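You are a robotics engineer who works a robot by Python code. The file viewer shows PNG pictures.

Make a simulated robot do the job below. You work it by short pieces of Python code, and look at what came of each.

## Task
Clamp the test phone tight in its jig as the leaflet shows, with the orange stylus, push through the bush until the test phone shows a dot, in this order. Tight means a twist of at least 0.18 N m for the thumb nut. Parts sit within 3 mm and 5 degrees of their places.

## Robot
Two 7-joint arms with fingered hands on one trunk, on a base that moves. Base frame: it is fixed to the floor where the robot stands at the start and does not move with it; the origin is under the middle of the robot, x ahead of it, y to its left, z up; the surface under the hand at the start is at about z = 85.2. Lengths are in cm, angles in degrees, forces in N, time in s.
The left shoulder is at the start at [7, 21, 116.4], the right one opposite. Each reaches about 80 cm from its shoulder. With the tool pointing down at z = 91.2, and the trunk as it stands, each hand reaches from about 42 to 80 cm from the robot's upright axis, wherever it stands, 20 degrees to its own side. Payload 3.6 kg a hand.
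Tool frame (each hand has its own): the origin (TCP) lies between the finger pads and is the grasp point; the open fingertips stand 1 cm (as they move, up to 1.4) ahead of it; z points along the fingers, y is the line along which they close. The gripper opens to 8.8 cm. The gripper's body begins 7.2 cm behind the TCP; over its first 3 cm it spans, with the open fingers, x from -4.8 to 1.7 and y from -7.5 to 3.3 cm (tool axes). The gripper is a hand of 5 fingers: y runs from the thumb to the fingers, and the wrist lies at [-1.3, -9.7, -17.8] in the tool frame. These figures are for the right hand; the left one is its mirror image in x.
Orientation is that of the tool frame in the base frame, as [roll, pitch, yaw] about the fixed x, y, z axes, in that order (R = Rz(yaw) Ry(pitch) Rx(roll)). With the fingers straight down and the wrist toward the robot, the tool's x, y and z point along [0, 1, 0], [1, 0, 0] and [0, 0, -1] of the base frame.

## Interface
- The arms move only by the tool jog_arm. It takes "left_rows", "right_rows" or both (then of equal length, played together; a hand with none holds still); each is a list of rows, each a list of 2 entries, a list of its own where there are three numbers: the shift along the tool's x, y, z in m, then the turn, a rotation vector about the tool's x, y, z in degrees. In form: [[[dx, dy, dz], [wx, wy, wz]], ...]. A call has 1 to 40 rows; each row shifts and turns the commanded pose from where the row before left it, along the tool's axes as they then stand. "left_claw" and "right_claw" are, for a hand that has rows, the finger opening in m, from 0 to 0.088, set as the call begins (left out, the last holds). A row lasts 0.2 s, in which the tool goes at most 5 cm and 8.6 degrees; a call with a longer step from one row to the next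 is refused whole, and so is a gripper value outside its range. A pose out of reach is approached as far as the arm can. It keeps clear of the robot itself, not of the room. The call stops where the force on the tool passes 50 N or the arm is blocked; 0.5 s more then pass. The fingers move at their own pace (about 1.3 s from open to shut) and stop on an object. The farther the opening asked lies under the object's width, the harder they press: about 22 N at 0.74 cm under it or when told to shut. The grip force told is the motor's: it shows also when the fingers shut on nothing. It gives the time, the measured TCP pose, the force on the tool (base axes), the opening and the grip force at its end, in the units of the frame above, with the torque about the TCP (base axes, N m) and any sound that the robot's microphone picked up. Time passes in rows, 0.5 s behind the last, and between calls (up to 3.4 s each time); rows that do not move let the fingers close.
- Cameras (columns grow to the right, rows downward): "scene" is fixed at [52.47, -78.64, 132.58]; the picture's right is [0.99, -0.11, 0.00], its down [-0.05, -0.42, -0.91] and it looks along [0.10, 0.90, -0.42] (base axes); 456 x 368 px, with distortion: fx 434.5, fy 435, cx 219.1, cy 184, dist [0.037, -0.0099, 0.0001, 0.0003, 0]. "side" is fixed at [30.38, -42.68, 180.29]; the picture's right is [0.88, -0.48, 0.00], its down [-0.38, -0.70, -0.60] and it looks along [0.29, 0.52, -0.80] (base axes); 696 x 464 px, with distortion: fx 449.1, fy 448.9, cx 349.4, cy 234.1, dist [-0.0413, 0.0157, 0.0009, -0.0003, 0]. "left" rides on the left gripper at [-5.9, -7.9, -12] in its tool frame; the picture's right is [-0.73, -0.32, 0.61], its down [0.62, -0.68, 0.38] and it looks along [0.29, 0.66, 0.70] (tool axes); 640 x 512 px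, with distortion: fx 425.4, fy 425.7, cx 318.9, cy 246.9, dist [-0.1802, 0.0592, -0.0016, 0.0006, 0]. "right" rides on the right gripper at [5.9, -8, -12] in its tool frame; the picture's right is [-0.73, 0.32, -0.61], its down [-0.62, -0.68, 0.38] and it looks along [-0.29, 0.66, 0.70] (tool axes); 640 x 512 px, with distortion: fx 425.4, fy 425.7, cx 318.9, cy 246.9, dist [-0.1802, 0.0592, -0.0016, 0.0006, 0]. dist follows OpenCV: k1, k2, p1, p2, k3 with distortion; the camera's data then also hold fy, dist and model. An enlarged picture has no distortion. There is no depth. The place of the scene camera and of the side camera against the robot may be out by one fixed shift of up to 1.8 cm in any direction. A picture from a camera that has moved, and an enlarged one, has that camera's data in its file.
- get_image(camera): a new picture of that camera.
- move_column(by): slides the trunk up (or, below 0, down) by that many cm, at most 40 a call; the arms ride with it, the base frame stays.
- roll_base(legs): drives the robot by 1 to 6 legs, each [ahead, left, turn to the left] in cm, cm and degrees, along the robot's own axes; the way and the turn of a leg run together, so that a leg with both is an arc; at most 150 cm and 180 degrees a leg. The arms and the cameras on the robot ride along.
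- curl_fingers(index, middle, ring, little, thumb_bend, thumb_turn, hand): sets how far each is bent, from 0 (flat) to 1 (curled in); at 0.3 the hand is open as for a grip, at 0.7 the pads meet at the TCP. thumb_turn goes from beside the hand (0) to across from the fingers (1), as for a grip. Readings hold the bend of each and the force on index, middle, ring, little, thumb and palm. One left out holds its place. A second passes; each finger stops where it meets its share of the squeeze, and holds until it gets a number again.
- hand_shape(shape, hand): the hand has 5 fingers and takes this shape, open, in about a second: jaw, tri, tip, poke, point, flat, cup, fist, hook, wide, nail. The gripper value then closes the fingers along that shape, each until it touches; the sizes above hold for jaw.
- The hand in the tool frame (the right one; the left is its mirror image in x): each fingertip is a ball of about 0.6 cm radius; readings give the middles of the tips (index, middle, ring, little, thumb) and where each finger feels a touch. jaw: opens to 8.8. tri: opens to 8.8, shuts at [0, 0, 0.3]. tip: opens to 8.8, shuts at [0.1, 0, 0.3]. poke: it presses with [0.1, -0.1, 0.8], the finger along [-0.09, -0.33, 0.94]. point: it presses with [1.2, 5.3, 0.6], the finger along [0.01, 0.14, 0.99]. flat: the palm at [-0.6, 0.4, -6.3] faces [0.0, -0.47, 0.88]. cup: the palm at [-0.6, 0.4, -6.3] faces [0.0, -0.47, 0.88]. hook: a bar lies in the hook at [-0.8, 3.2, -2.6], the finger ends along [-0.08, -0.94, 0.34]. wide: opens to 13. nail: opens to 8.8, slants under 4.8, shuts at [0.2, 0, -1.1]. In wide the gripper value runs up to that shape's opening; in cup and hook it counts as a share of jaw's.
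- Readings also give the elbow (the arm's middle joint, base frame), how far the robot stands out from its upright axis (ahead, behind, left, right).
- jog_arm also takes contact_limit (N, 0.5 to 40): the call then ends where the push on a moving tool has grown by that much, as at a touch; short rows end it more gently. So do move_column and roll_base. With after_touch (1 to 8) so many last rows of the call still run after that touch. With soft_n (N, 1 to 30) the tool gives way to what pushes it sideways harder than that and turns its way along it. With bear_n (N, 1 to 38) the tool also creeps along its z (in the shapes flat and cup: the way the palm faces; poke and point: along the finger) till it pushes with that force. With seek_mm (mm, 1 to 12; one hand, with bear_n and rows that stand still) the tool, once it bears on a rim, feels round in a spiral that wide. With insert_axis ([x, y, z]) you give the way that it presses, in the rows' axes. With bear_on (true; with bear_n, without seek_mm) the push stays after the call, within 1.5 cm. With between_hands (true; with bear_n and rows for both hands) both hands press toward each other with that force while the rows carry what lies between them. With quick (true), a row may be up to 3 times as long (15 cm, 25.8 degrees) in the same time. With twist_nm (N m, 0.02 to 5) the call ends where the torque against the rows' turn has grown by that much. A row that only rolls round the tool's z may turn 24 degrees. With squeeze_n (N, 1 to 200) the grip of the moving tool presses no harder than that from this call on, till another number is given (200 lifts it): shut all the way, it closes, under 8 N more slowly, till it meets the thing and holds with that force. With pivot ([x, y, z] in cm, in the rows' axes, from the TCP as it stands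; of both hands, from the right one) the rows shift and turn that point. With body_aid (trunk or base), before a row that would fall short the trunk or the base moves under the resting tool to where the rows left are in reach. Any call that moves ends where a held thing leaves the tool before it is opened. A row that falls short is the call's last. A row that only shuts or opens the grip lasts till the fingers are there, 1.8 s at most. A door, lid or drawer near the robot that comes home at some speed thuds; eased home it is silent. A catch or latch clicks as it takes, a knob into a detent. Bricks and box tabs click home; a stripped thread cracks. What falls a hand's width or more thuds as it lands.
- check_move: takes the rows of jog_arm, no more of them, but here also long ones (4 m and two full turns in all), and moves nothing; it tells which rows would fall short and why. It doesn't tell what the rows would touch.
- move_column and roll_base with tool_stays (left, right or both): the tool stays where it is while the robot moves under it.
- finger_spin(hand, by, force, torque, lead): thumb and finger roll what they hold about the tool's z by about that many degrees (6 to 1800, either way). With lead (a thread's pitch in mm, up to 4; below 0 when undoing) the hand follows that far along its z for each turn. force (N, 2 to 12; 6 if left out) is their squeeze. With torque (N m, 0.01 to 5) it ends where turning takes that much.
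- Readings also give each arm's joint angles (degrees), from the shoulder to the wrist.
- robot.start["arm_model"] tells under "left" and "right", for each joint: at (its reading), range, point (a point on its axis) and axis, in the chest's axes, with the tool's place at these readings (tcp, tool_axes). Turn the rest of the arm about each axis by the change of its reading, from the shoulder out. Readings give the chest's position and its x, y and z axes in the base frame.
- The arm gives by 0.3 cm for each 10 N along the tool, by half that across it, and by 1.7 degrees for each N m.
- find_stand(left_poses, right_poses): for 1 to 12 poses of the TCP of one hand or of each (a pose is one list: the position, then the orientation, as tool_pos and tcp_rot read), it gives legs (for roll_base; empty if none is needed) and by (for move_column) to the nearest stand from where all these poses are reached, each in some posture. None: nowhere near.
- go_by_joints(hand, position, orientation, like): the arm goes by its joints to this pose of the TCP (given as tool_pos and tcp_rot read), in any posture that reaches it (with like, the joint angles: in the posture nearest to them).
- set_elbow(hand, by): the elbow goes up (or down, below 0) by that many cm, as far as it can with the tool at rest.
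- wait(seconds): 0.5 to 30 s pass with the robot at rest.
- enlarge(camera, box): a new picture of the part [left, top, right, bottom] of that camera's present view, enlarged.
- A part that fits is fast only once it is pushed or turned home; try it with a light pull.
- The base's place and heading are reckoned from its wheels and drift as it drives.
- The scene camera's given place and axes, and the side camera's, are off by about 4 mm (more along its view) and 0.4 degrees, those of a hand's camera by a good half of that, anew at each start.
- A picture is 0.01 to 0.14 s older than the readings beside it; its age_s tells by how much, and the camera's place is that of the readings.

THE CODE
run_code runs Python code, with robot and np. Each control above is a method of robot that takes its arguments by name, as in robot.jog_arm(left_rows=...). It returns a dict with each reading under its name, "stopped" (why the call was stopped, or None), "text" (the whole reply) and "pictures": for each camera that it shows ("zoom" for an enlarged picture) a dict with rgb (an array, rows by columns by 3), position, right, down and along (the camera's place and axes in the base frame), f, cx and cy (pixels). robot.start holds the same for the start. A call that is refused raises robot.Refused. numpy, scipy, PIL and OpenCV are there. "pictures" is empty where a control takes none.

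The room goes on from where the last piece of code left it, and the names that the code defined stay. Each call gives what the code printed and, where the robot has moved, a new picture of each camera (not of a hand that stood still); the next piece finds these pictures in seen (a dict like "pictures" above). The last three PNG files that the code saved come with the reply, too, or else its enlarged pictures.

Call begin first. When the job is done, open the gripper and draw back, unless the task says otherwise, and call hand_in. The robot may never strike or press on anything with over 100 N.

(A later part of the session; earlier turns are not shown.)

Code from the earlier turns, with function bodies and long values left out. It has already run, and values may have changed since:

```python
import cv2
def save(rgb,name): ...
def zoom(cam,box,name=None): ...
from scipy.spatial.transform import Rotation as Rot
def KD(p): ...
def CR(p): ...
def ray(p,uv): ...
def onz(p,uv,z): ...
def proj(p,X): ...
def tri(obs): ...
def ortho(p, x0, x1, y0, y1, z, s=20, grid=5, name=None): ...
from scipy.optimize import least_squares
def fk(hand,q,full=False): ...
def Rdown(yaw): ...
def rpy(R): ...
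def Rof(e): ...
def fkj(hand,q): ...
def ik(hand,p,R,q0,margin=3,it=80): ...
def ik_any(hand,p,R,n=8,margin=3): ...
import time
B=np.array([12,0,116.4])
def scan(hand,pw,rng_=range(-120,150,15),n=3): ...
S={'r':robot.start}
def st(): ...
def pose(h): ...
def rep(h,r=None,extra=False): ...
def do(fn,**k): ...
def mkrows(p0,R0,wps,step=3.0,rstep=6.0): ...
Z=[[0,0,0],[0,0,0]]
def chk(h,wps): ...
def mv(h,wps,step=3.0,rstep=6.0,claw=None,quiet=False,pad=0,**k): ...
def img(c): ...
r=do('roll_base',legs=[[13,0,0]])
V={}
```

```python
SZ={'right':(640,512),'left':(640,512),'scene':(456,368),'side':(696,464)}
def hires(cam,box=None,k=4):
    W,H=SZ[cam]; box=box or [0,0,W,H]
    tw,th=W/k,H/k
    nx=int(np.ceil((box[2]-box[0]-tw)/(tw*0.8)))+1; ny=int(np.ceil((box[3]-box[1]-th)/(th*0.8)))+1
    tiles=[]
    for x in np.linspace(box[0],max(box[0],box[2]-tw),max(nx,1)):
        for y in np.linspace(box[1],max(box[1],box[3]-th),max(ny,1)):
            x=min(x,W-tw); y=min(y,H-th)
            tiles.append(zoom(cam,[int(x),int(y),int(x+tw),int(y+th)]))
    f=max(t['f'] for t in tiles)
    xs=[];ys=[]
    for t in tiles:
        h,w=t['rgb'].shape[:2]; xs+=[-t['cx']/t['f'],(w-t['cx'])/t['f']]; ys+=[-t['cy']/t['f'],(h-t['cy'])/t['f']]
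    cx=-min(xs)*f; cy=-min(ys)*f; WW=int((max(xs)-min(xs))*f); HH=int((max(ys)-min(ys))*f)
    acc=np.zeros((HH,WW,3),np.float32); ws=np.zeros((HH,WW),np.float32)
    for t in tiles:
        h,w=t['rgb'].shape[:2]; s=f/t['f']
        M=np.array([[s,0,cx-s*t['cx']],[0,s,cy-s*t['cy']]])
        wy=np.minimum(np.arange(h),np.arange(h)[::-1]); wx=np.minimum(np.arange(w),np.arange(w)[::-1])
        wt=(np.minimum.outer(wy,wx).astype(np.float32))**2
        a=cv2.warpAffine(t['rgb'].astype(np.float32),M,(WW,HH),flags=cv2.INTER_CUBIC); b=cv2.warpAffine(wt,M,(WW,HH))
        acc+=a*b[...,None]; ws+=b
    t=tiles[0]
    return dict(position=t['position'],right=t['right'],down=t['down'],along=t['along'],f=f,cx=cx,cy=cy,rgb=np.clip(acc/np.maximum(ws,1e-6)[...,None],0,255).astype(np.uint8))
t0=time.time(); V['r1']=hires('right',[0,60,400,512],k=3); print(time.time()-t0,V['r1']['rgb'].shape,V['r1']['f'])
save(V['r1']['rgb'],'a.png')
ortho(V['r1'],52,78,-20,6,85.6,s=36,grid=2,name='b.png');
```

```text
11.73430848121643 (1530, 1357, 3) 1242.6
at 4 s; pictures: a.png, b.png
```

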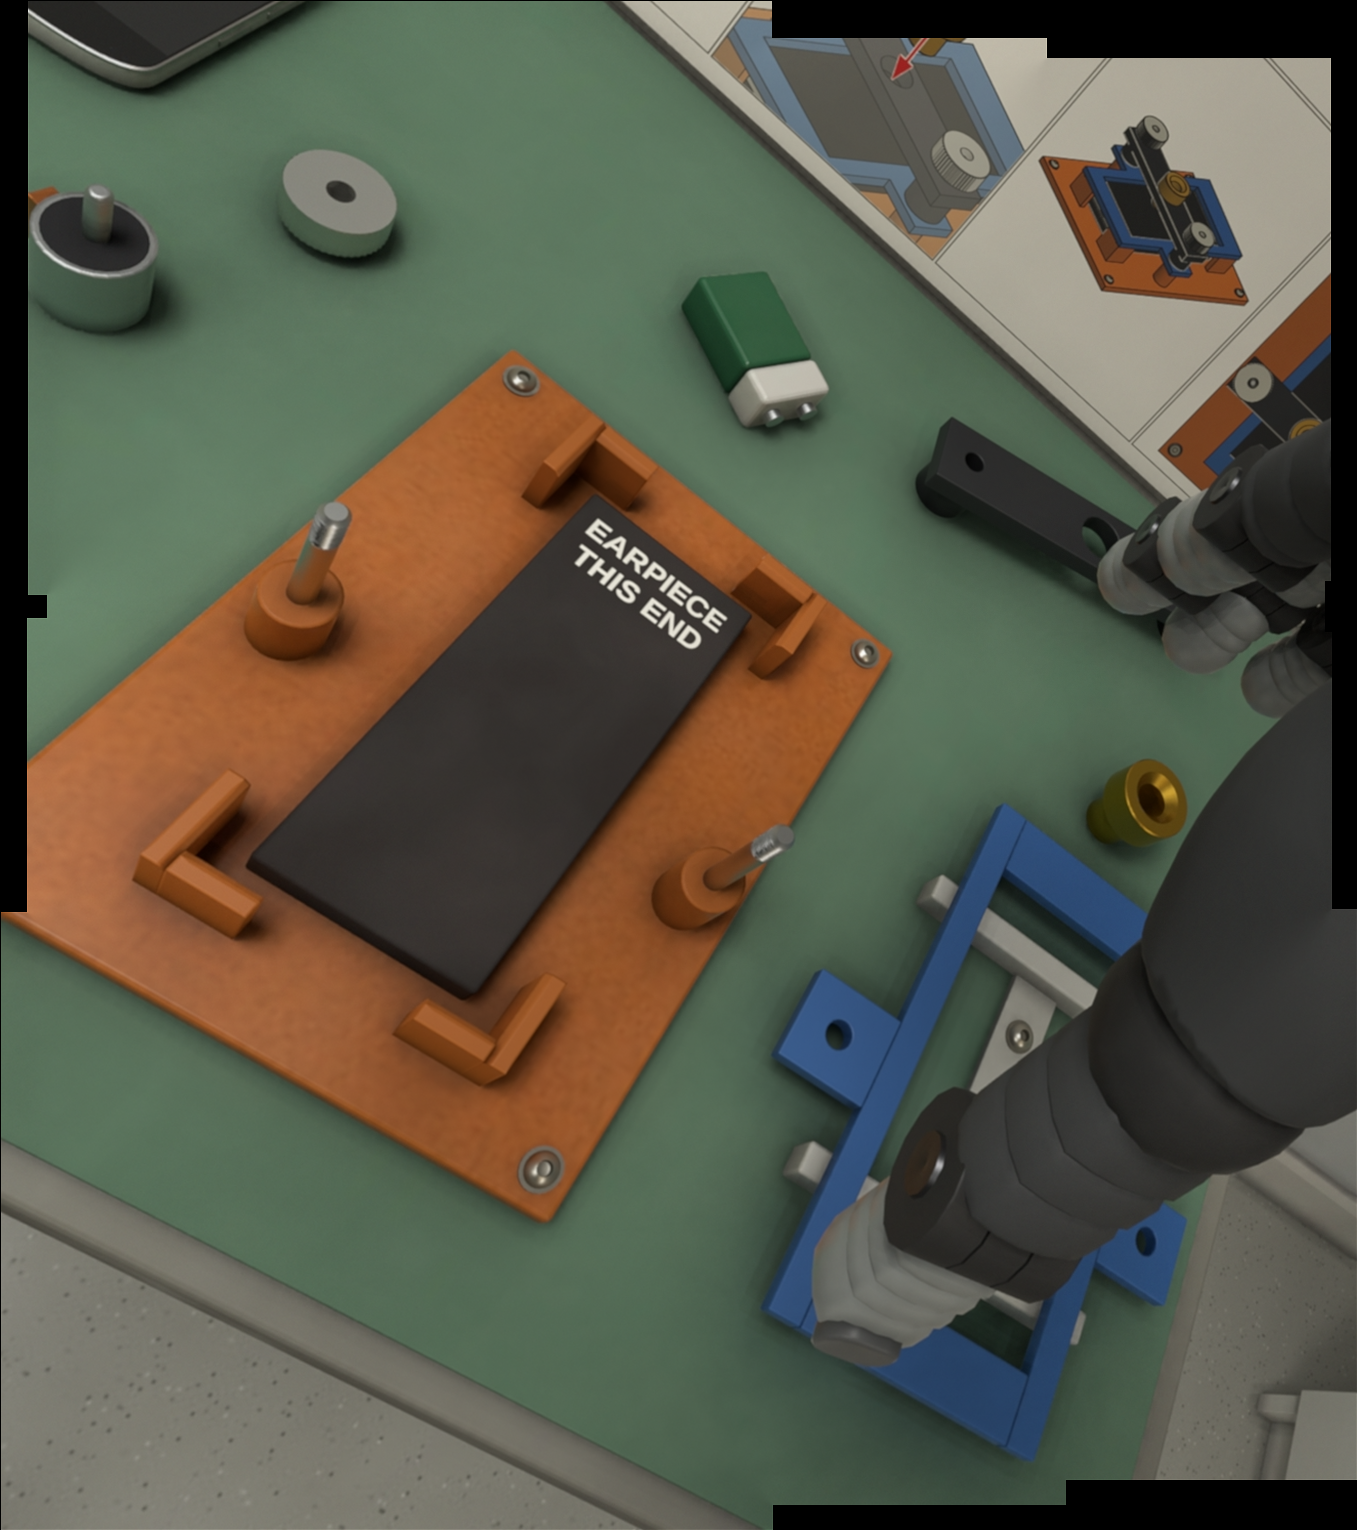

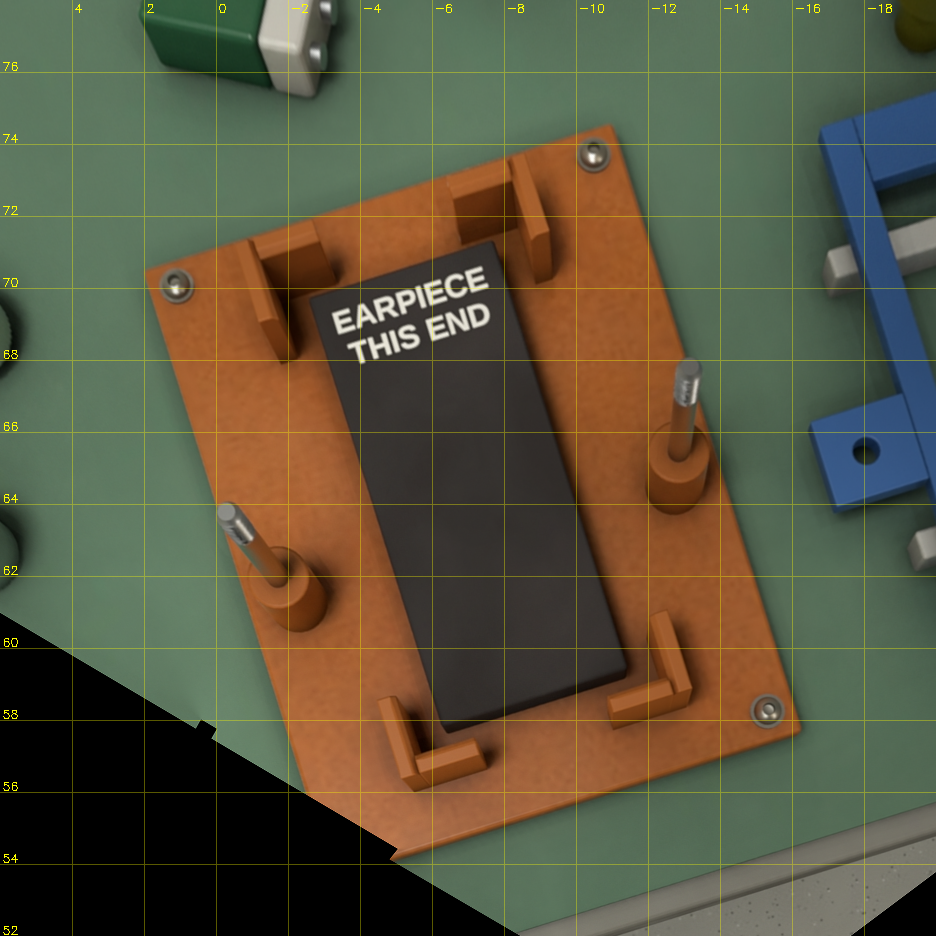

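```python
wp=[([66,-12,103],Rdown(60)),([69,-12,103],Rdown(107))]
chk('right',wp)
mv('right',wp); rep('right',extra=True)
V['r2']=hires('right',[0,60,400,512],k=3); save(V['r2']['rgb'],'a.png')
```

```text
every row is in reach
right fingertips at the last pose, as now bent (base frame): [[67.0, -7.5, 102.8], [68.3, -7.0, 102.7], [69.6, -6.6, 103.0], [71.0, -6.4, 104.6], [70.3, -16.8, 102.9]]
right t 8.4 stop None pos [68.91, -11.93, 103.01] rot [179.9, -0.3, -163.1] F [0.0, -0.3, 0.2] M [-0.02, 0.01, -0.01] open 8.76 gf 0.0 ff [0.0, 0.0, 0.1, 0.0, 0.0, 0.1]
   | right joints allow a turn about the tool's z of: [180.0, 0.0]
   err [-0.09  0.07  0.01] [ 0.01  0.32 -0.1 ]
right t 8.4 stop None pos [68.91, -11.93, 103.01] rot [179.9, -0.3, -163.1] F [0.0, -0.3, 0.2] M [-0.02, 0.01, -0.01] open 8.76 gf 0.0 ff [0.0, 0.0, 0.1, 0.0, 0.0, 0.1]
   | right joints allow a turn about the tool's z of: [180.0, 0.0]
   q [99.0, 32.9, -97.8, 67.8, 133.8, -79.7, -75.6] elbow [47.32, -35.32, 120.48] tips [[0.61, 4.91, 0.2], [-0.91, 4.96, 0.34], [-2.27, 5.0, 0.06], [-3.55, 4.79, -1.6], [-0.08, -5.0, 0.06]]
at 8 s; pictures: scene, right, side, a.png
```

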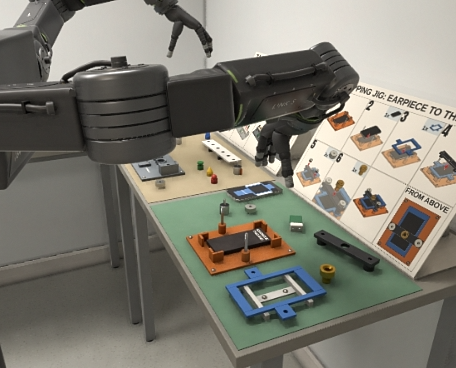

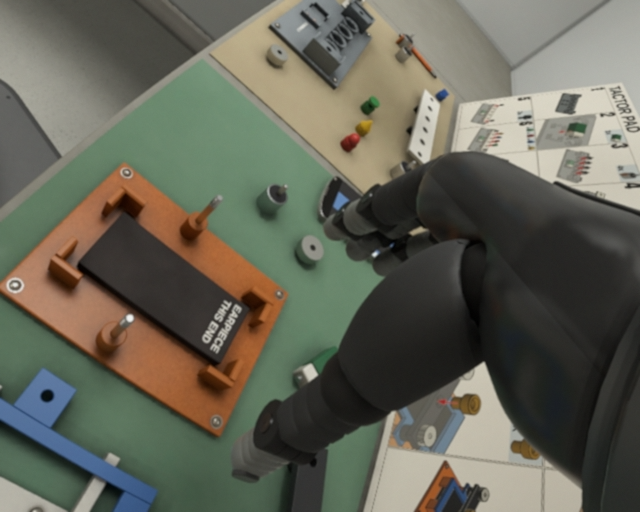

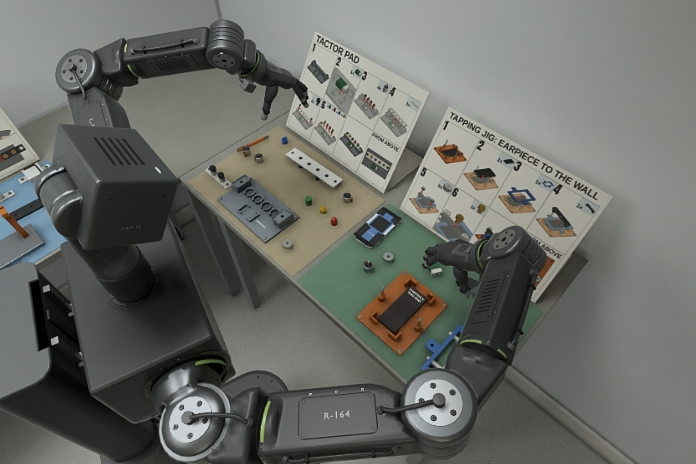

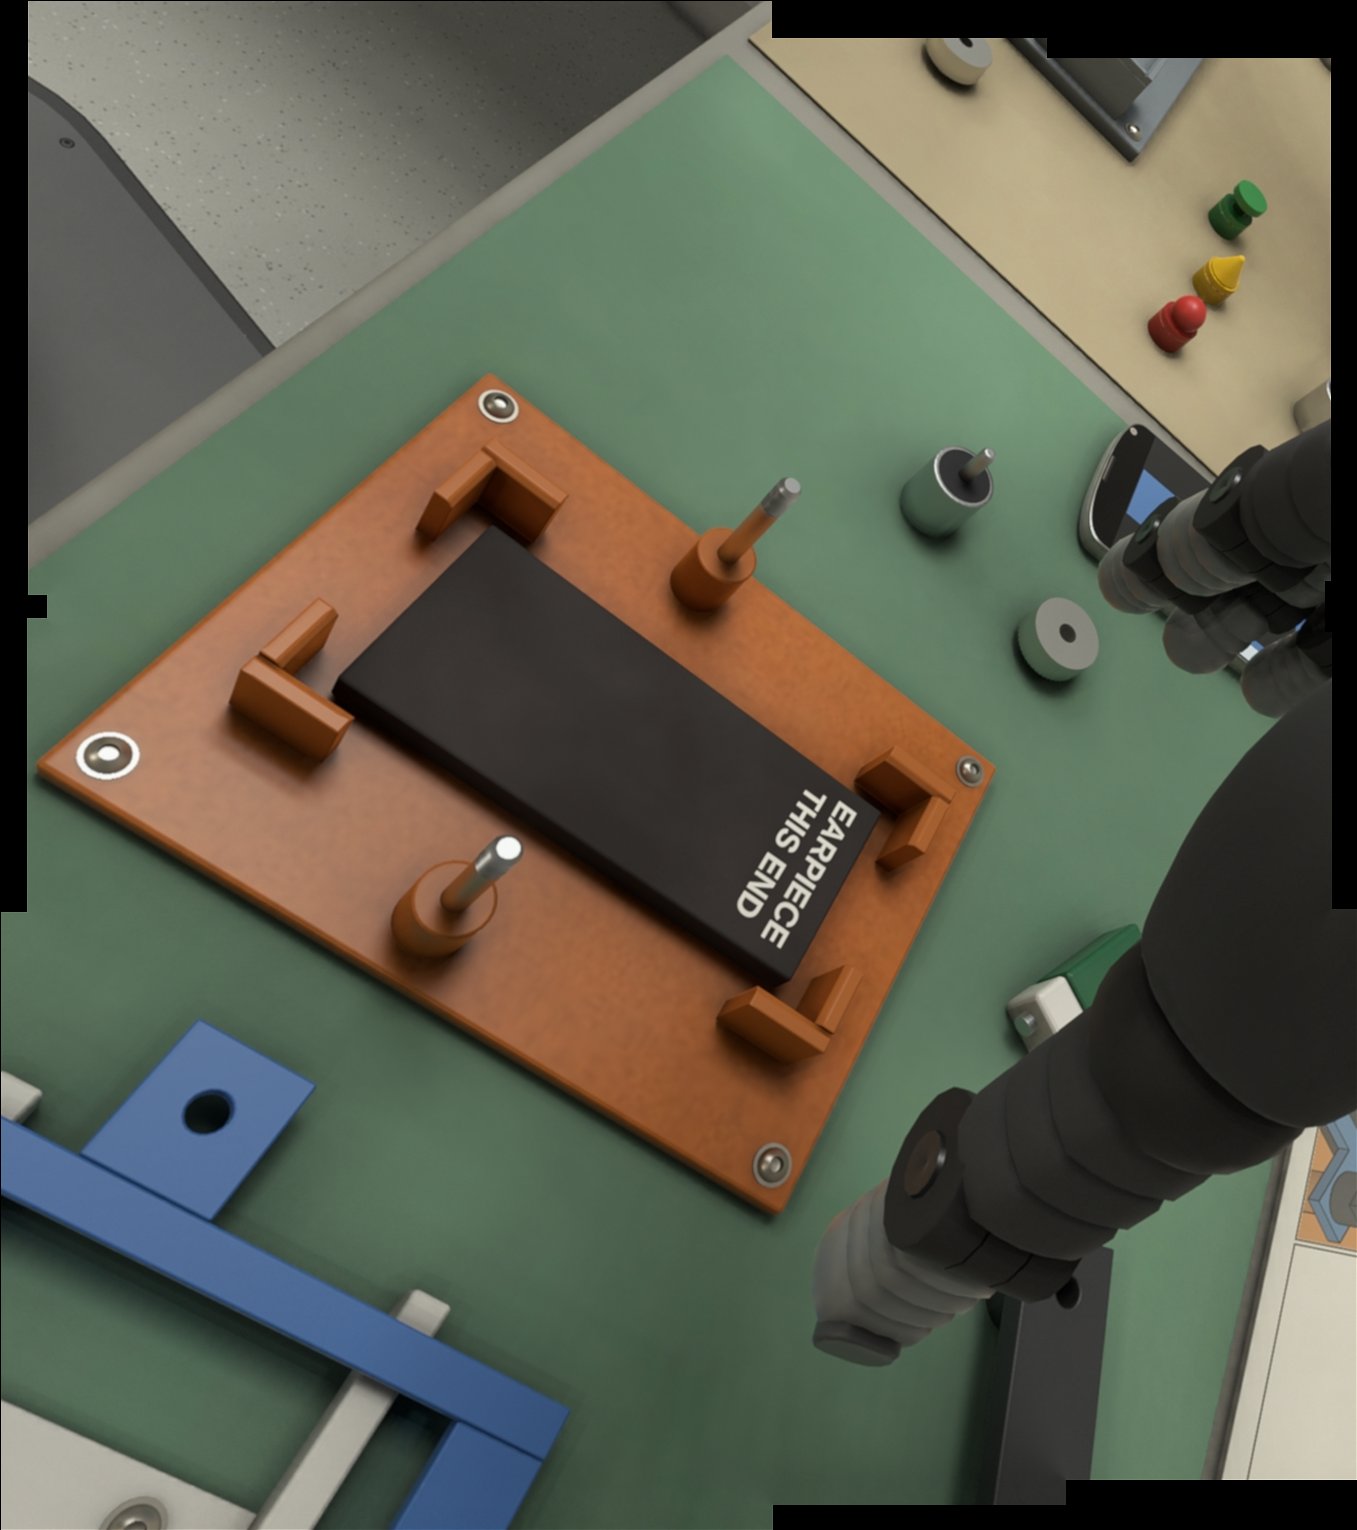

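```python
wp=[([68,-20,104],Rdown(60)),([68,-28,104],Rdown(10))]
chk('right',wp)
mv('right',wp); rep('right',extra=True)
V['r3']=hires('right',[0,60,400,512],k=3); save(V['r3']['rgb'],'a.png')
```

```text
every row is in reach
right fingertips at the last pose, as now bent (base frame): [[72.7, -26.7, 103.8], [73.1, -28.1, 103.7], [73.3, -29.5, 104.0], [73.3, -30.8, 105.6], [63.0, -29.0, 103.9]]
right t 12.4 stop None pos [67.89, -28.11, 103.97] rot [-180.0, 0.0, 100.1] F [0.6, 0.6, -0.3] M [0.0, 0.03, 0.02] open 8.76 gf 0.1 ff [0.0, 0.0, 0.1, 0.0, 0.1, 0.1]
   | right joints allow a turn about the tool's z of: [80.0, -80.0]
   err [-0.11 -0.11 -0.03] [-0.   0.   0.1]
right t 12.4 stop None pos [67.89, -28.11, 103.97] rot [-180.0, 0.0, 100.1] F [0.6, 0.6, -0.3] M [0.0, 0.03, 0.02] open 8.76 gf 0.1 ff [0.0, 0.0, 0.1, 0.0, 0.1, 0.1]
   | right joints allow a turn about the tool's z of: [80.0, -80.0]
   q [124.9, 63.3, -123.4, 107.4, 82.2, -52.7, 37.3] elbow [34.18, -47.42, 124.11] tips [[0.61, 4.91, 0.2], [-0.91, 4.96, 0.34], [-2.27, 5.0, 0.06], [-3.55, 4.79, -1.6], [-0.08, -5.0, 0.06]]
at 12 s; pictures: scene, right, side, a.png
```

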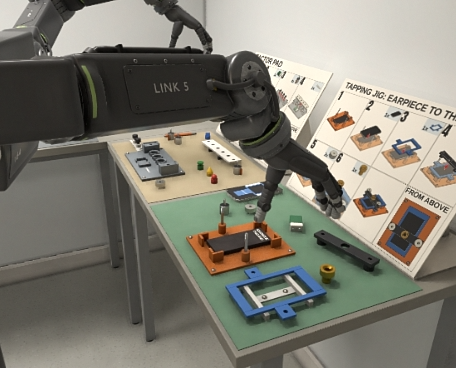

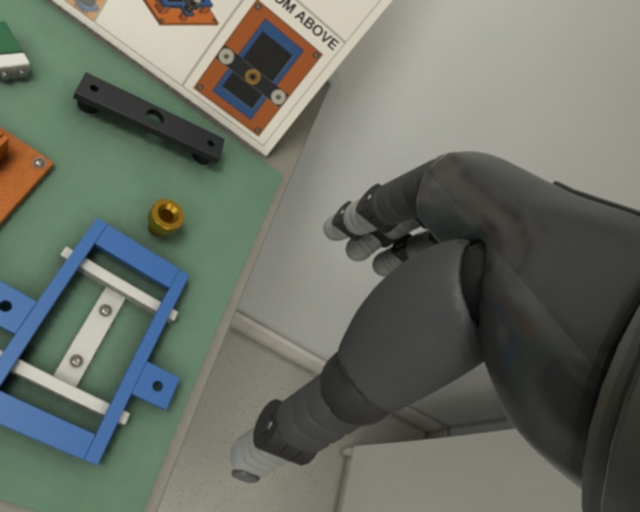

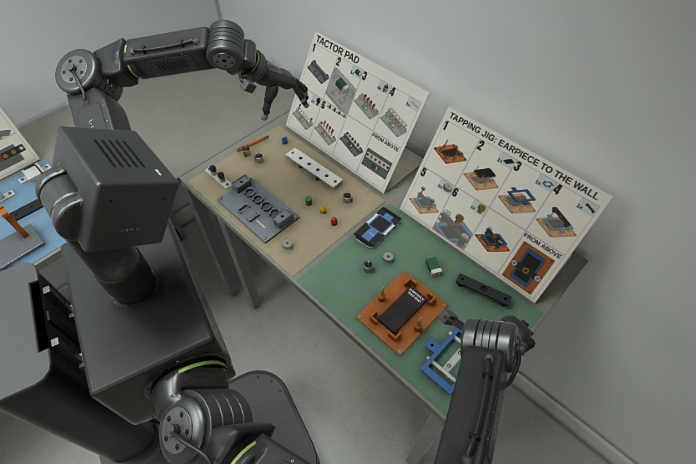

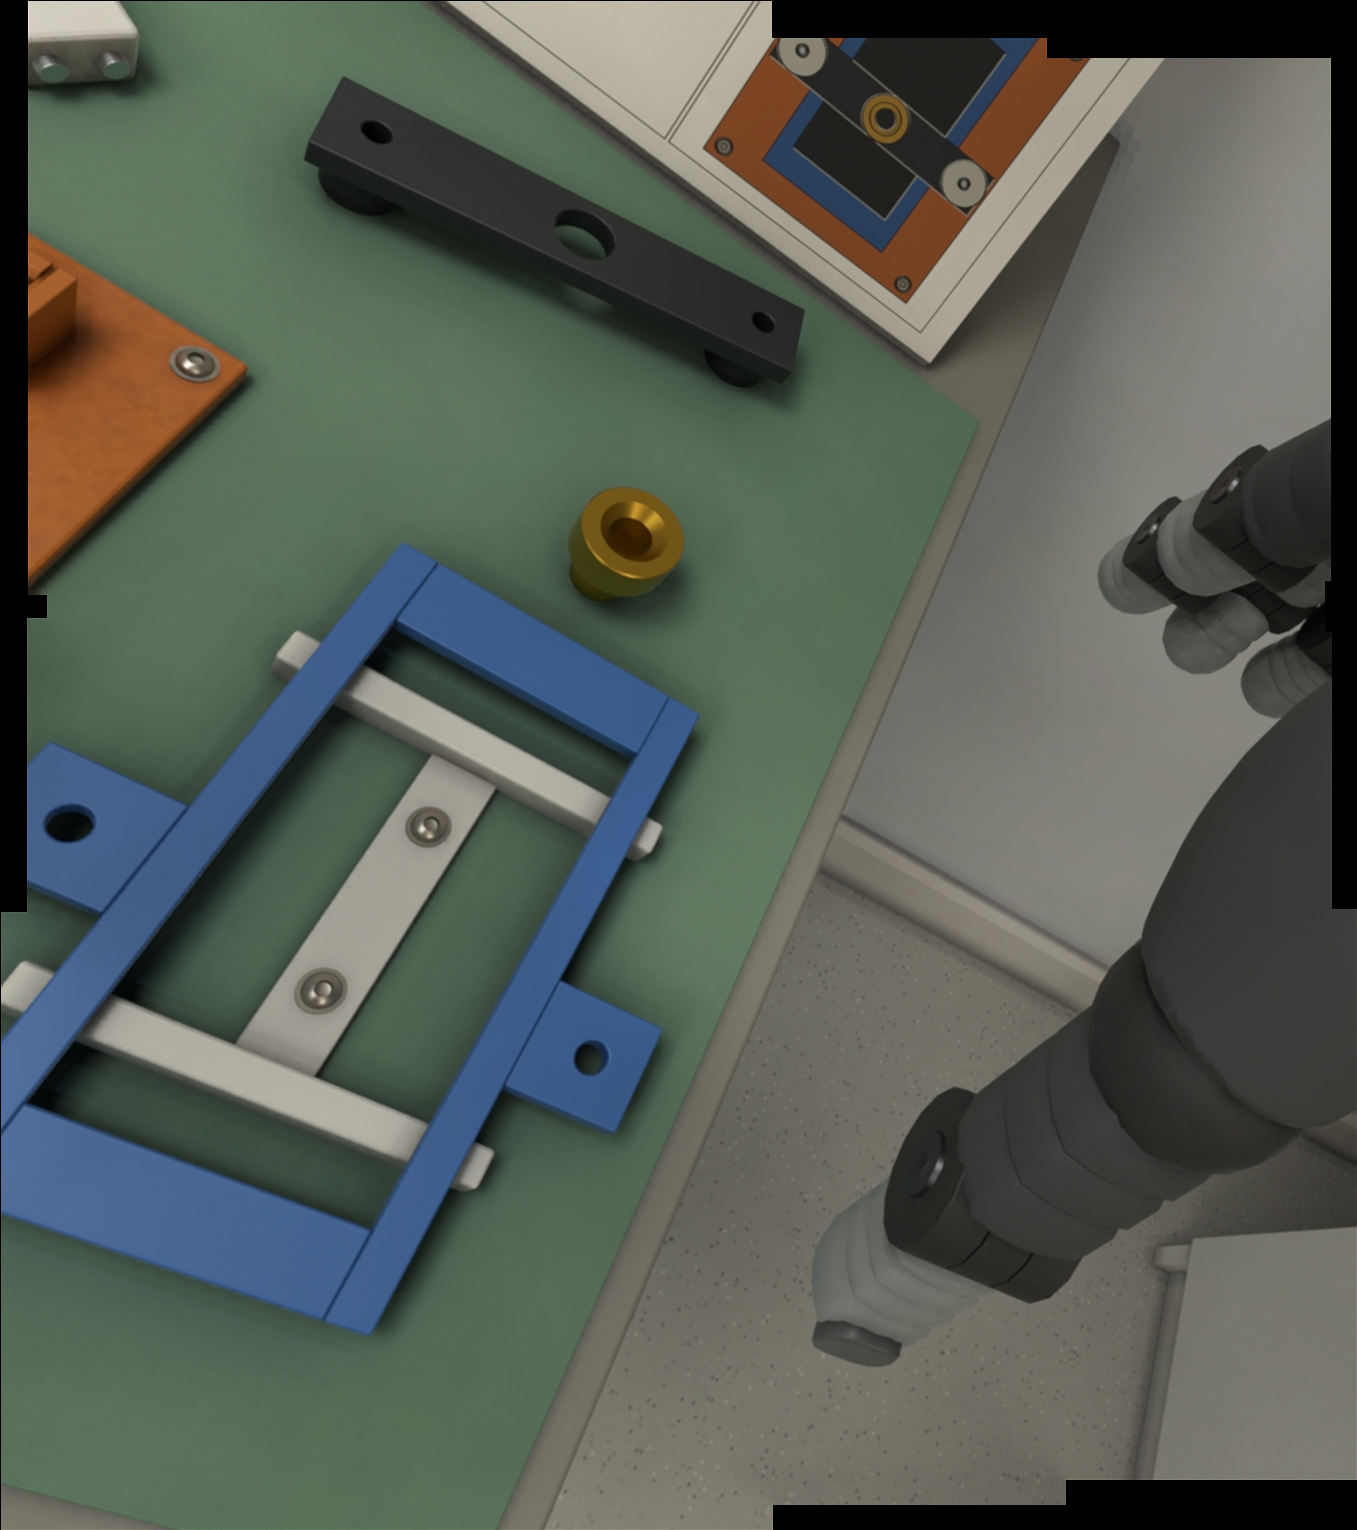

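```python
wp=[([66,-20,108],Rdown(-35))]
chk('right',wp)
mv('right',wp); rep('right',extra=True)
V['r4']=hires('right',[0,60,400,512],k=3); save(V['r4']['rgb'],'a.png')
wp=[([68,-22,108],Rdown(10)),([71,-25,106],Rdown(65))]
chk('right',wp)
mv('right',wp); rep('right',extra=True)
V['r5']=hires('right',[0,60,400,512],k=3); save(V['r5']['rgb'],'b.png')
```

```text
every row is in reach
right fingertips at the last pose, as now bent (base frame): [[70.4, -22.4, 107.8], [69.7, -23.6, 107.7], [68.9, -24.7, 108.0], [67.9, -25.7, 109.6], [62.0, -17.1, 107.9]]
right t 14.5 stop None pos [66.12, -19.91, 108.08] rot [179.9, 0.3, 54.9] F [0.0, -0.5, 0.1] M [-0.01, 0.02, -0.01] open 8.76 gf 0.1 ff [0.1, 0.0, 0.1, 0.1, 0.0, 0.1]
   | right joints allow a turn about the tool's z of: [40.0, -140.0]
   err [0.12 0.09 0.08] [-0.3   0.09 -0.1 ]
right t 14.5 stop None pos [66.12, -19.91, 108.08] rot [179.9, 0.3, 54.9] F [0.0, -0.5, 0.1] M [-0.01, 0.02, -0.01] open 8.76 gf 0.1 ff [0.1, 0.0, 0.1, 0.1, 0.0, 0.1]
   | right joints allow a turn about the tool's z of: [40.0, -140.0]
   q [135.4, 36.9, -129.7, 110.8, 82.5, -76.5, 102.4] elbow [39.53, -37.49, 133.38] tips [[0.61, 4.91, 0.2], [-0.91, 4.96, 0.34], [-2.27, 5.0, 0.06], [-3.55, 4.79, -1.6], [-0.08, -5.0, 0.06]]
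every row is in reach
right fingertips at the last pose, as now bent (base frame): [[72.6, -20.4, 105.7], [73.9, -20.9, 105.6], [75.2, -21.5, 105.9], [76.3, -22.2, 107.5], [68.9, -29.6, 105.8]]
right t 18.8 stop None pos [70.95, -25.16, 105.86] rot [179.6, 0.2, 155.0] F [-1.0, 0.7, -0.4] M [0.02, -0.01, -0.01] open 8.76 gf 0.0 ff [0.1, 0.0, 0.1, 0.0, 0.0, 0.0]
   | right joints allow a turn about the tool's z of: [140.0, -30.0]
   err [-0.05 -0.16 -0.14] [ 0.28 -0.35  0.  ]
right t 18.8 stop None pos [70.95, -25.16, 105.86] rot [179.6, 0.2, 155.0] F [-1.0, 0.7, -0.4] M [0.02, -0.01, -0.01] open 8.76 gf 0.0 ff [0.1, 0.0, 0.1, 0.0, 0.0, 0.0]
   | right joints allow a turn about the tool's z of: [140.0, -30.0]
   q [110.0, 53.0, -107.4, 78.2, 128.3, -63.5, -47.3] elbow [39.76, -43.56, 122.57] tips [[0.61, 4.91, 0.2], [-0.91, 4.96, 0.34], [-2.27, 5.0, 0.06], [-3.55, 4.79, -1.6], [-0.08, -5.0, 0.06]]
at 19 s; pictures: scene, right, side, a.png, b.png
```

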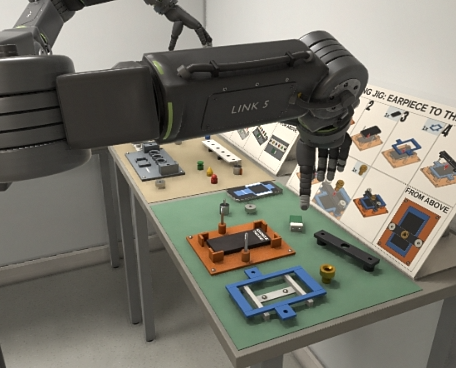

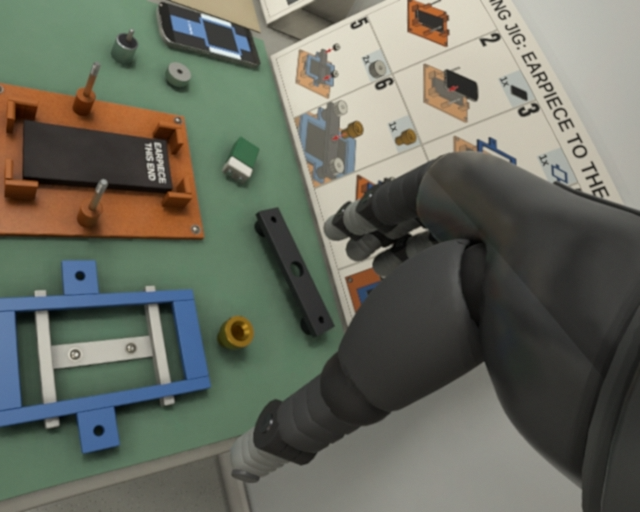

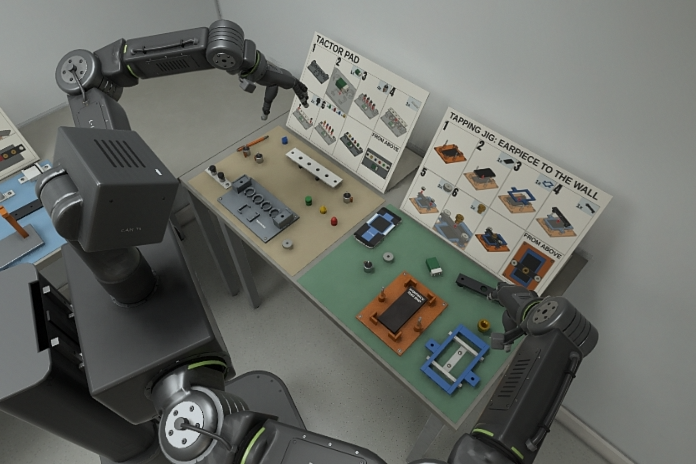

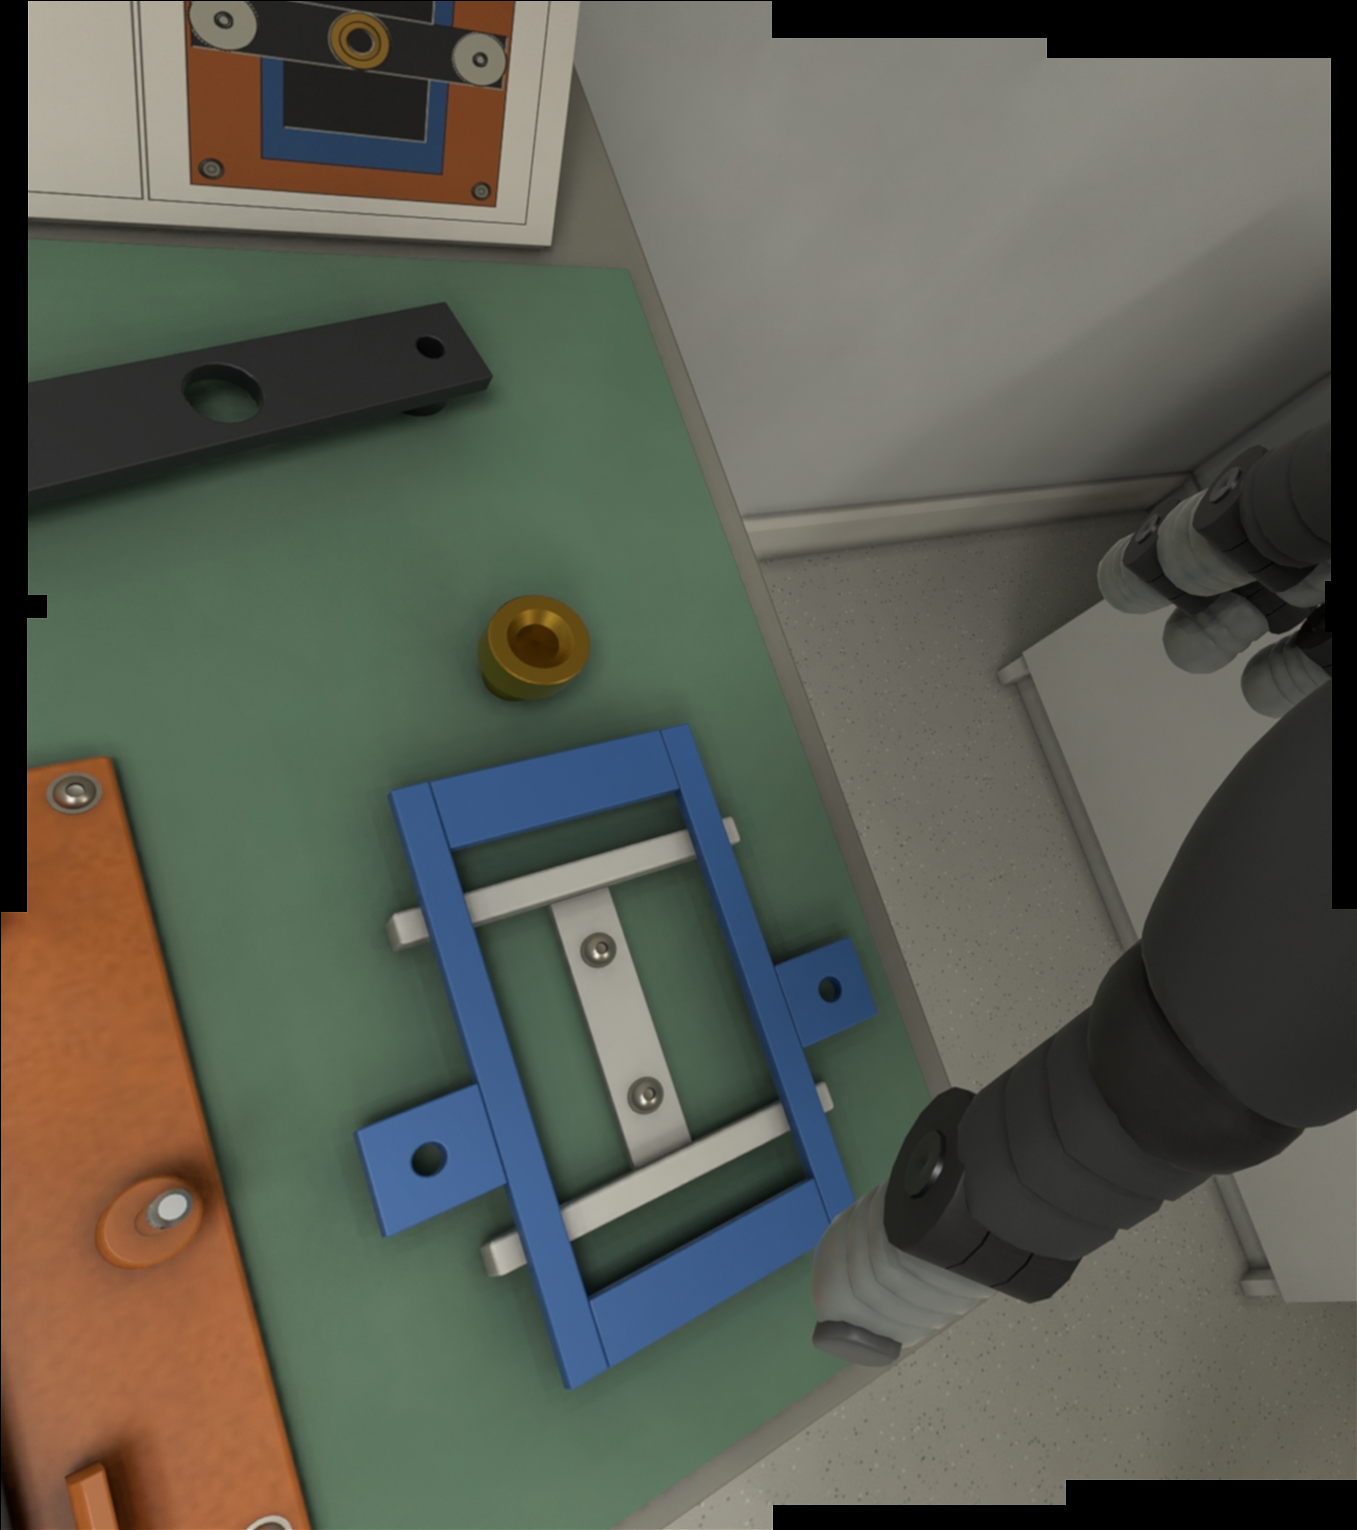

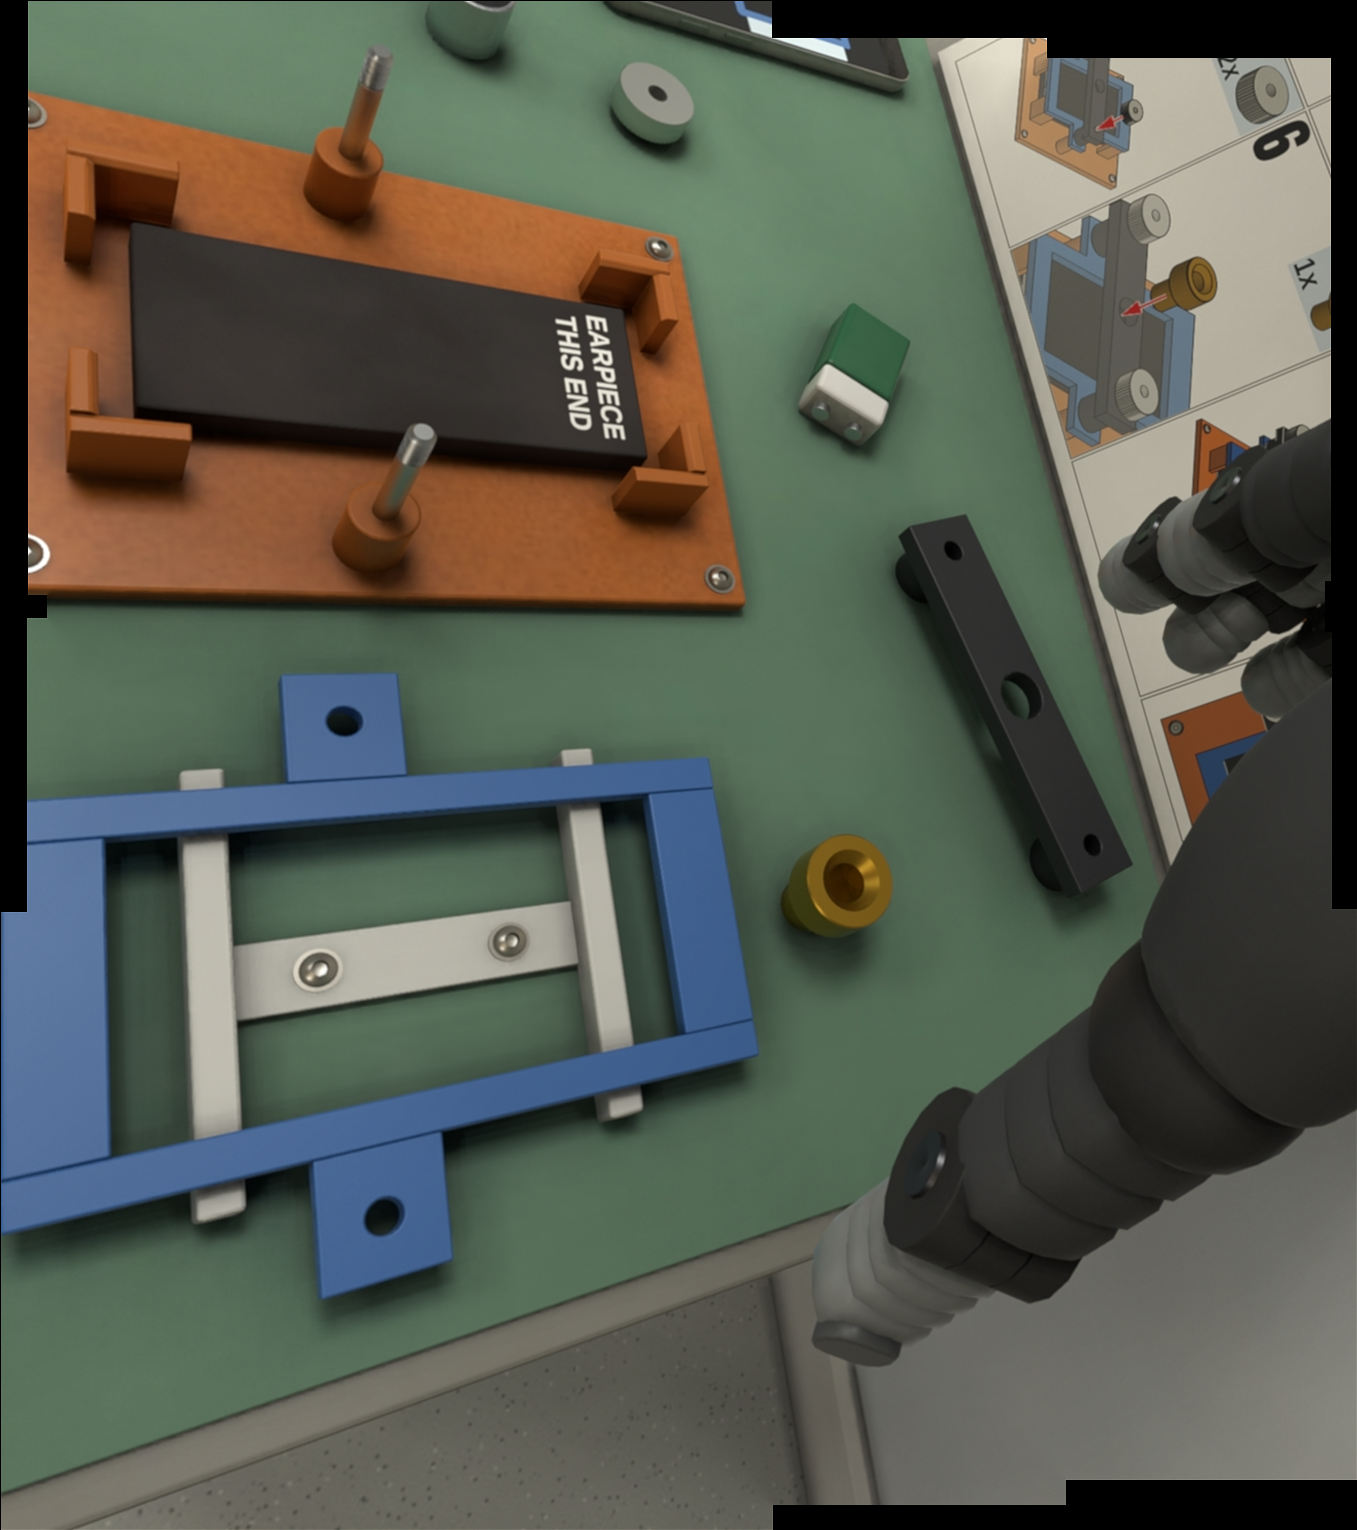

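```python
OB={'r1':dict(scrFL=(521,381),scrFR=(864,653),scrNR=(541,1170),studL=(336,513),studR=(783,835),nut1=(341,191),barL=(974,461),bush=(1156,799),frL=(838,1034),frR=(1146,1241),fFL=(1003,804),standF=(1019,1037),bFL=(953,417)),
'r2':dict(scrNR=(107,755),scrFL=(969,771),scrFR=(772,1165),studL=(793,485),studR=(508,848),nut1=(1067,633),frL=(208,1112),fFL=(570,1410),barL=(1068,1293)),
'r3':dict(scrFR=(194,364),barL=(376,132),barC=(585,234),barR=(763,322),bush=(633,533),frL=(69,823),frR=(591,1057),fFL=(404,543),fFR=(699,715),standF=(428,827),standN=(320,991),bFL=(344,76),bFR=(804,310)),
'r4':dict(scrFR=(74,793),studR=(174,1207),barC=(222,393),barR=(430,347),bush=(539,640),frL=(429,1159),frR=(830,989),fFL=(391,791),fFR=(689,724),standF=(598,950),standN=(645,1095),bFR=(445,302)),
'r5':dict(scrFL=(658,248),scrFR=(719,579),studL=(379,51),studR=(423,432),nut1=(657,93),barL=(953,550),barC=(1021,695),barR=(1092,845),bush=(849,878),frL=(344,721),frR=(384,1216),fFL=(709,758),fFR=(758,1053),standF=(508,942),standN=(317,970),bFL=(966,515),bFR=(1132,864))}
def corr(p,c,w=None):
    q=dict(p); R=CR(p); u,_,vt=np.linalg.svd(R); R=u@vt
    pos=np.array(p['position'],float)+R.T@c[:3]; R=Rot.from_rotvec(np.radians(c[3:6])).as_matrix()@R
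    if w is not None:
        pos=pos+w[:3]; R=R@Rot.from_rotvec(np.radians(w[3:6])).as_matrix().T
    q['position']=pos; q['right'],q['down'],q['along']=R; return q
names=sorted({n for v in OB.values() for n in v})
X0={}
for n in names:
    X,res=tri([(V[v],OB[v][n]) for v in OB if n in OB[v]]); X0[n]=X; print(n,X,res)
vs=list(OB)
def resf(x,sp=0.03,sr=0.05):
    c=x[:6]; W=x[6:6+6*len(vs)].reshape(-1,6); X=x[6+6*len(vs):].reshape(-1,3); out=[c[:3]/0.25,c[3:]/0.25,(W[:,:3]/sp).ravel(),(W[:,3:]/sr).ravel()]
    for i,v in enumerate(vs):
        q=corr(V[v],c,W[i]); ns=list(OB[v]); out.append(((proj(q,X[[names.index(n) for n in ns]])-np.array([OB[v][n] for n in ns]))/1.0).ravel())
    return np.concatenate(out)
x0=np.r_[np.zeros(6+6*len(vs)),np.concatenate([X0[n] for n in names])]
sol=least_squares(resf,x0); x=sol.x
cov=np.linalg.inv(sol.jac.T@sol.jac)
print('c',x[:6],'sd',np.sqrt(np.diag(cov))[:6]); print(x[6:6+6*len(vs)].reshape(-1,6)); print('rms px',np.sqrt(np.mean(sol.fun[6+6*len(vs):]**2)))
L=dict(zip(names,x[6+6*len(vs):].reshape(-1,3)))
for n in names: print(n,L[n])
CRT=x[:6].copy(); VC={v:corr(V[v],CRT,x[6+6*i:12+6*i]) for i,v in enumerate(vs)}
for a,b in (('studL','studR'),('frL','frR'),('barL','barR'),('barL','barC'),('barC','barR'),('scrFL','scrFR'),('scrNR','scrFR'),('fFL','fFR')):
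    d=L[b]-L[a]; print(a,b,np.linalg.norm(d[:2]).round(2),np.degrees(np.arctan2(d[1],d[0])).round(2))
```

```text
bFL [81.25 -5.89 87.47] [0.11 0.02 0.09]
bFR [ 87.79 -17.15  87.79] [0.04 0.17 0.13]
barC [ 83.33 -12.24  87.78] [0.05 0.17 0.12]
barL [80.74 -7.48 87.53] [0.12 0.14 0.07 0.09]
barR [ 86.12 -16.82  87.81] [0.04 0.17 0.13]
bush [ 77.3  -19.62  88.3 ] [0.08 0.08 0.13 0.14]
fFL [ 73.47 -16.51  86.95] [0.13 0.17 0.11 0.16 0.18]
fFR [ 75.7 -24.1  87.2] [0.05 0.16 0.12]
frL [ 64.86 -17.67  87.02] [0.1  0.13 0.08 0.13 0.14]
frR [ 68.02 -27.96  87.06] [0.05 0.07 0.14 0.12]
nut1 [68.71  7.02 86.73] [0.15 0.14 0.13]
scrFL [69.9   1.02 86.05] [0.15 0.13 0.12]
scrFR [ 73.4  -10.46  86.13] [0.11 0.16 0.08 0.14 0.14]
scrNR [ 58.13 -15.14  86.26] [0.12 0.12]
standF [ 69.61 -21.88  85.85] [0.06 0.07 0.14 0.13]
standN [ 65.81 -23.03  85.93] [0.04 0.15 0.11]
studL [61.19 -2.32 91.77] [0.15 0.15 0.1 ]
studR [ 64.32 -12.62  91.86] [0.1  0.13 0.11 0.16]
c [-0.04  0.08 -0.08 -0.28  0.19  0.09] sd [0.16 0.11 0.18 0.11 0.1  0.1 ]
[[ 0.02 -0.    0.02  0.02 -0.02 -0.05]
 [ 0.   -0.01 -0.02 -0.01 -0.02  0.02]
 [-0.01 -0.02 -0.03 -0.04  0.04  0.01]
 [ 0.    0.01  0.04 -0.02 -0.03  0.  ]
 [-0.01  0.01 -0.02  0.01  0.03  0.03]]
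rms px 0.47075458518619007
bFL [81.03 -5.74 87.51]
bFR [ 87.91 -16.92  87.53]
barC [ 83.38 -11.98  87.54]
barL [80.59 -7.35 87.47]
barR [ 86.22 -16.59  87.55]
bush [ 77.32 -19.47  88.14]
fFL [ 73.45 -16.4   86.78]
fFR [ 75.75 -23.99  86.91]
frL [ 64.79 -17.62  86.84]
frR [ 68.03 -27.91  86.87]
nut1 [68.48  7.1  86.71]
scrFL [69.7   1.1  86.01]
scrFR [ 73.34 -10.32  85.98]
scrNR [ 58.06 -15.16  86.04]
standF [ 69.59 -21.78  85.68]
standN [ 65.77 -22.96  85.65]
studL [61.   -2.3  91.73]
studR [ 64.25 -12.56  91.71]
studL studR 10.77 -72.4
frL frR 10.79 -72.57
barL barR 10.82 -58.62
barL barC 5.4 -58.95
barC barR 5.41 -58.3
scrFL scrFR 11.99 -72.34
scrNR scrFR 16.02 17.57
fFL fFR 7.93 -73.07
at 19 s; pictures: none, as the robot has not moved
```

```python
JA=17.58
def hd(a): return np.array([np.cos(np.radians(a)),np.sin(np.radians(a)),0.])
JU,JV=hd(JA),hd(JA+90); UP=np.array([0,0,1.])
JC=(L['scrFL']+L['scrNR'])/2; JC[2]=0
def J(u,v,z): return JC+u*JU+v*JV+z*UP
def toJ(X): d=np.array(X)-JC; return np.array([d@JU,d@JV,d[2]])
for n,ob in dict(padFL=dict(r1=(595,496),r2=(881,813),r5=(622,309)),padFR=dict(r1=(750,618),r2=(790,975),r5=(646,457)),padNR=dict(r1=(467,993),r2=(338,680),r5=(135,405)),padNL=dict(r1=(250,857),r2=(492,527),r5=(133,225)),
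   plateFR=dict(r1=(891,654),r2=(778,1213),r3=(247,368),r5=(744,603)),bossR=dict(r1=(716,877),r2=(455,900),r5=(385,510)),bossL=dict(r1=(303,592),r2=(727,555),r5=(353,150))).items():
    X,res=tri([(VC[v],ob[v]) for v in ob]); print(n,toJ(X),res)
print('frame NL',toJ(onz(VC['r4'],(570,1388),86.85)-L['frL']+JC),'NR',toJ(onz(VC['r3'],(372,1334),86.85)-L['frR']+JC))
def orthoF(p,C,ang,u0,u1,v0,v1,z,s=30,grid=1,name=None,lab=2):
    U,Vv=hd(ang),hd(ang+90); H=int((u1-u0)*s); W=int((v1-v0)*s)
    us=u1-(np.arange(H)+0.5)/s; vs_=v1-(np.arange(W)+0.5)/s
    A,Bv=np.meshgrid(us,vs_,indexing='ij')
    X=np.array([C[0],C[1],z])+A.reshape(-1,1)*U+Bv.reshape(-1,1)*Vv
    uv=proj(p,X).astype(np.float32)
    im=cv2.remap(np.ascontiguousarray(p['rgb']).astype(np.uint8),uv[:,0].reshape(H,W),uv[:,1].reshape(H,W),cv2.INTER_CUBIC)
    if grid:
        ov=im.copy()
        for x in np.arange(np.ceil(u0/grid)*grid,u1,grid):
            v=int(round((u1-x)*s-0.5)); cv2.line(ov,(0,v),(W,v),(255,255,0),1)
        for y in np.arange(np.ceil(v0/grid)*grid,v1,grid):
            u=int(round((v1-y)*s-0.5)); cv2.line(ov,(u,0),(u,H),(255,255,0),1)
        im=cv2.addWeighted(im,0.75,ov,0.25,0)
        for x in np.arange(np.ceil(u0/lab)*lab,u1,lab): cv2.putText(im,'%g'%x,(2,int((u1-x)*s)-2),0,0.4,(255,255,0),1)
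        for y in np.arange(np.ceil(v0/lab)*lab,v1,lab): cv2.putText(im,'%g'%y,(int((v1-y)*s)+2,12),0,0.4,(255,255,0),1)
    if name: save(im,name)
    return im
save(np.hstack([orthoF(VC[v],JC,JA,-9,9,-7,7,87.6,s=40) for v in ('r1','r2')]),'a.png')
zoom('scene',[185,215,300,280],'b.png');
```

```text
padFL [ 5.95  2.55 86.94] [0.06 0.02 0.04]
padFR [ 5.9  -2.53 86.94] [0.06 0.08 0.06]
padNR [-5.97 -2.47 86.73] [0.01 0.06 0.06]
padNL [-5.93  2.58 86.82] [0.04 0.01 0.03]
plateFR [ 8.73 -6.74 85.84] [0.02 0.02 0.02 0.03]
bossR [-1.3  -5.41 87.97] [0.02 0.02 0.02]
bossL [-1.28  5.37 87.99] [0.03 0.04 0.07]
frame NL [-5.9  -1.37  0.01] NR [-5.93  1.4  -0.02]
at 19 s; pictures: a.png, b.png
```

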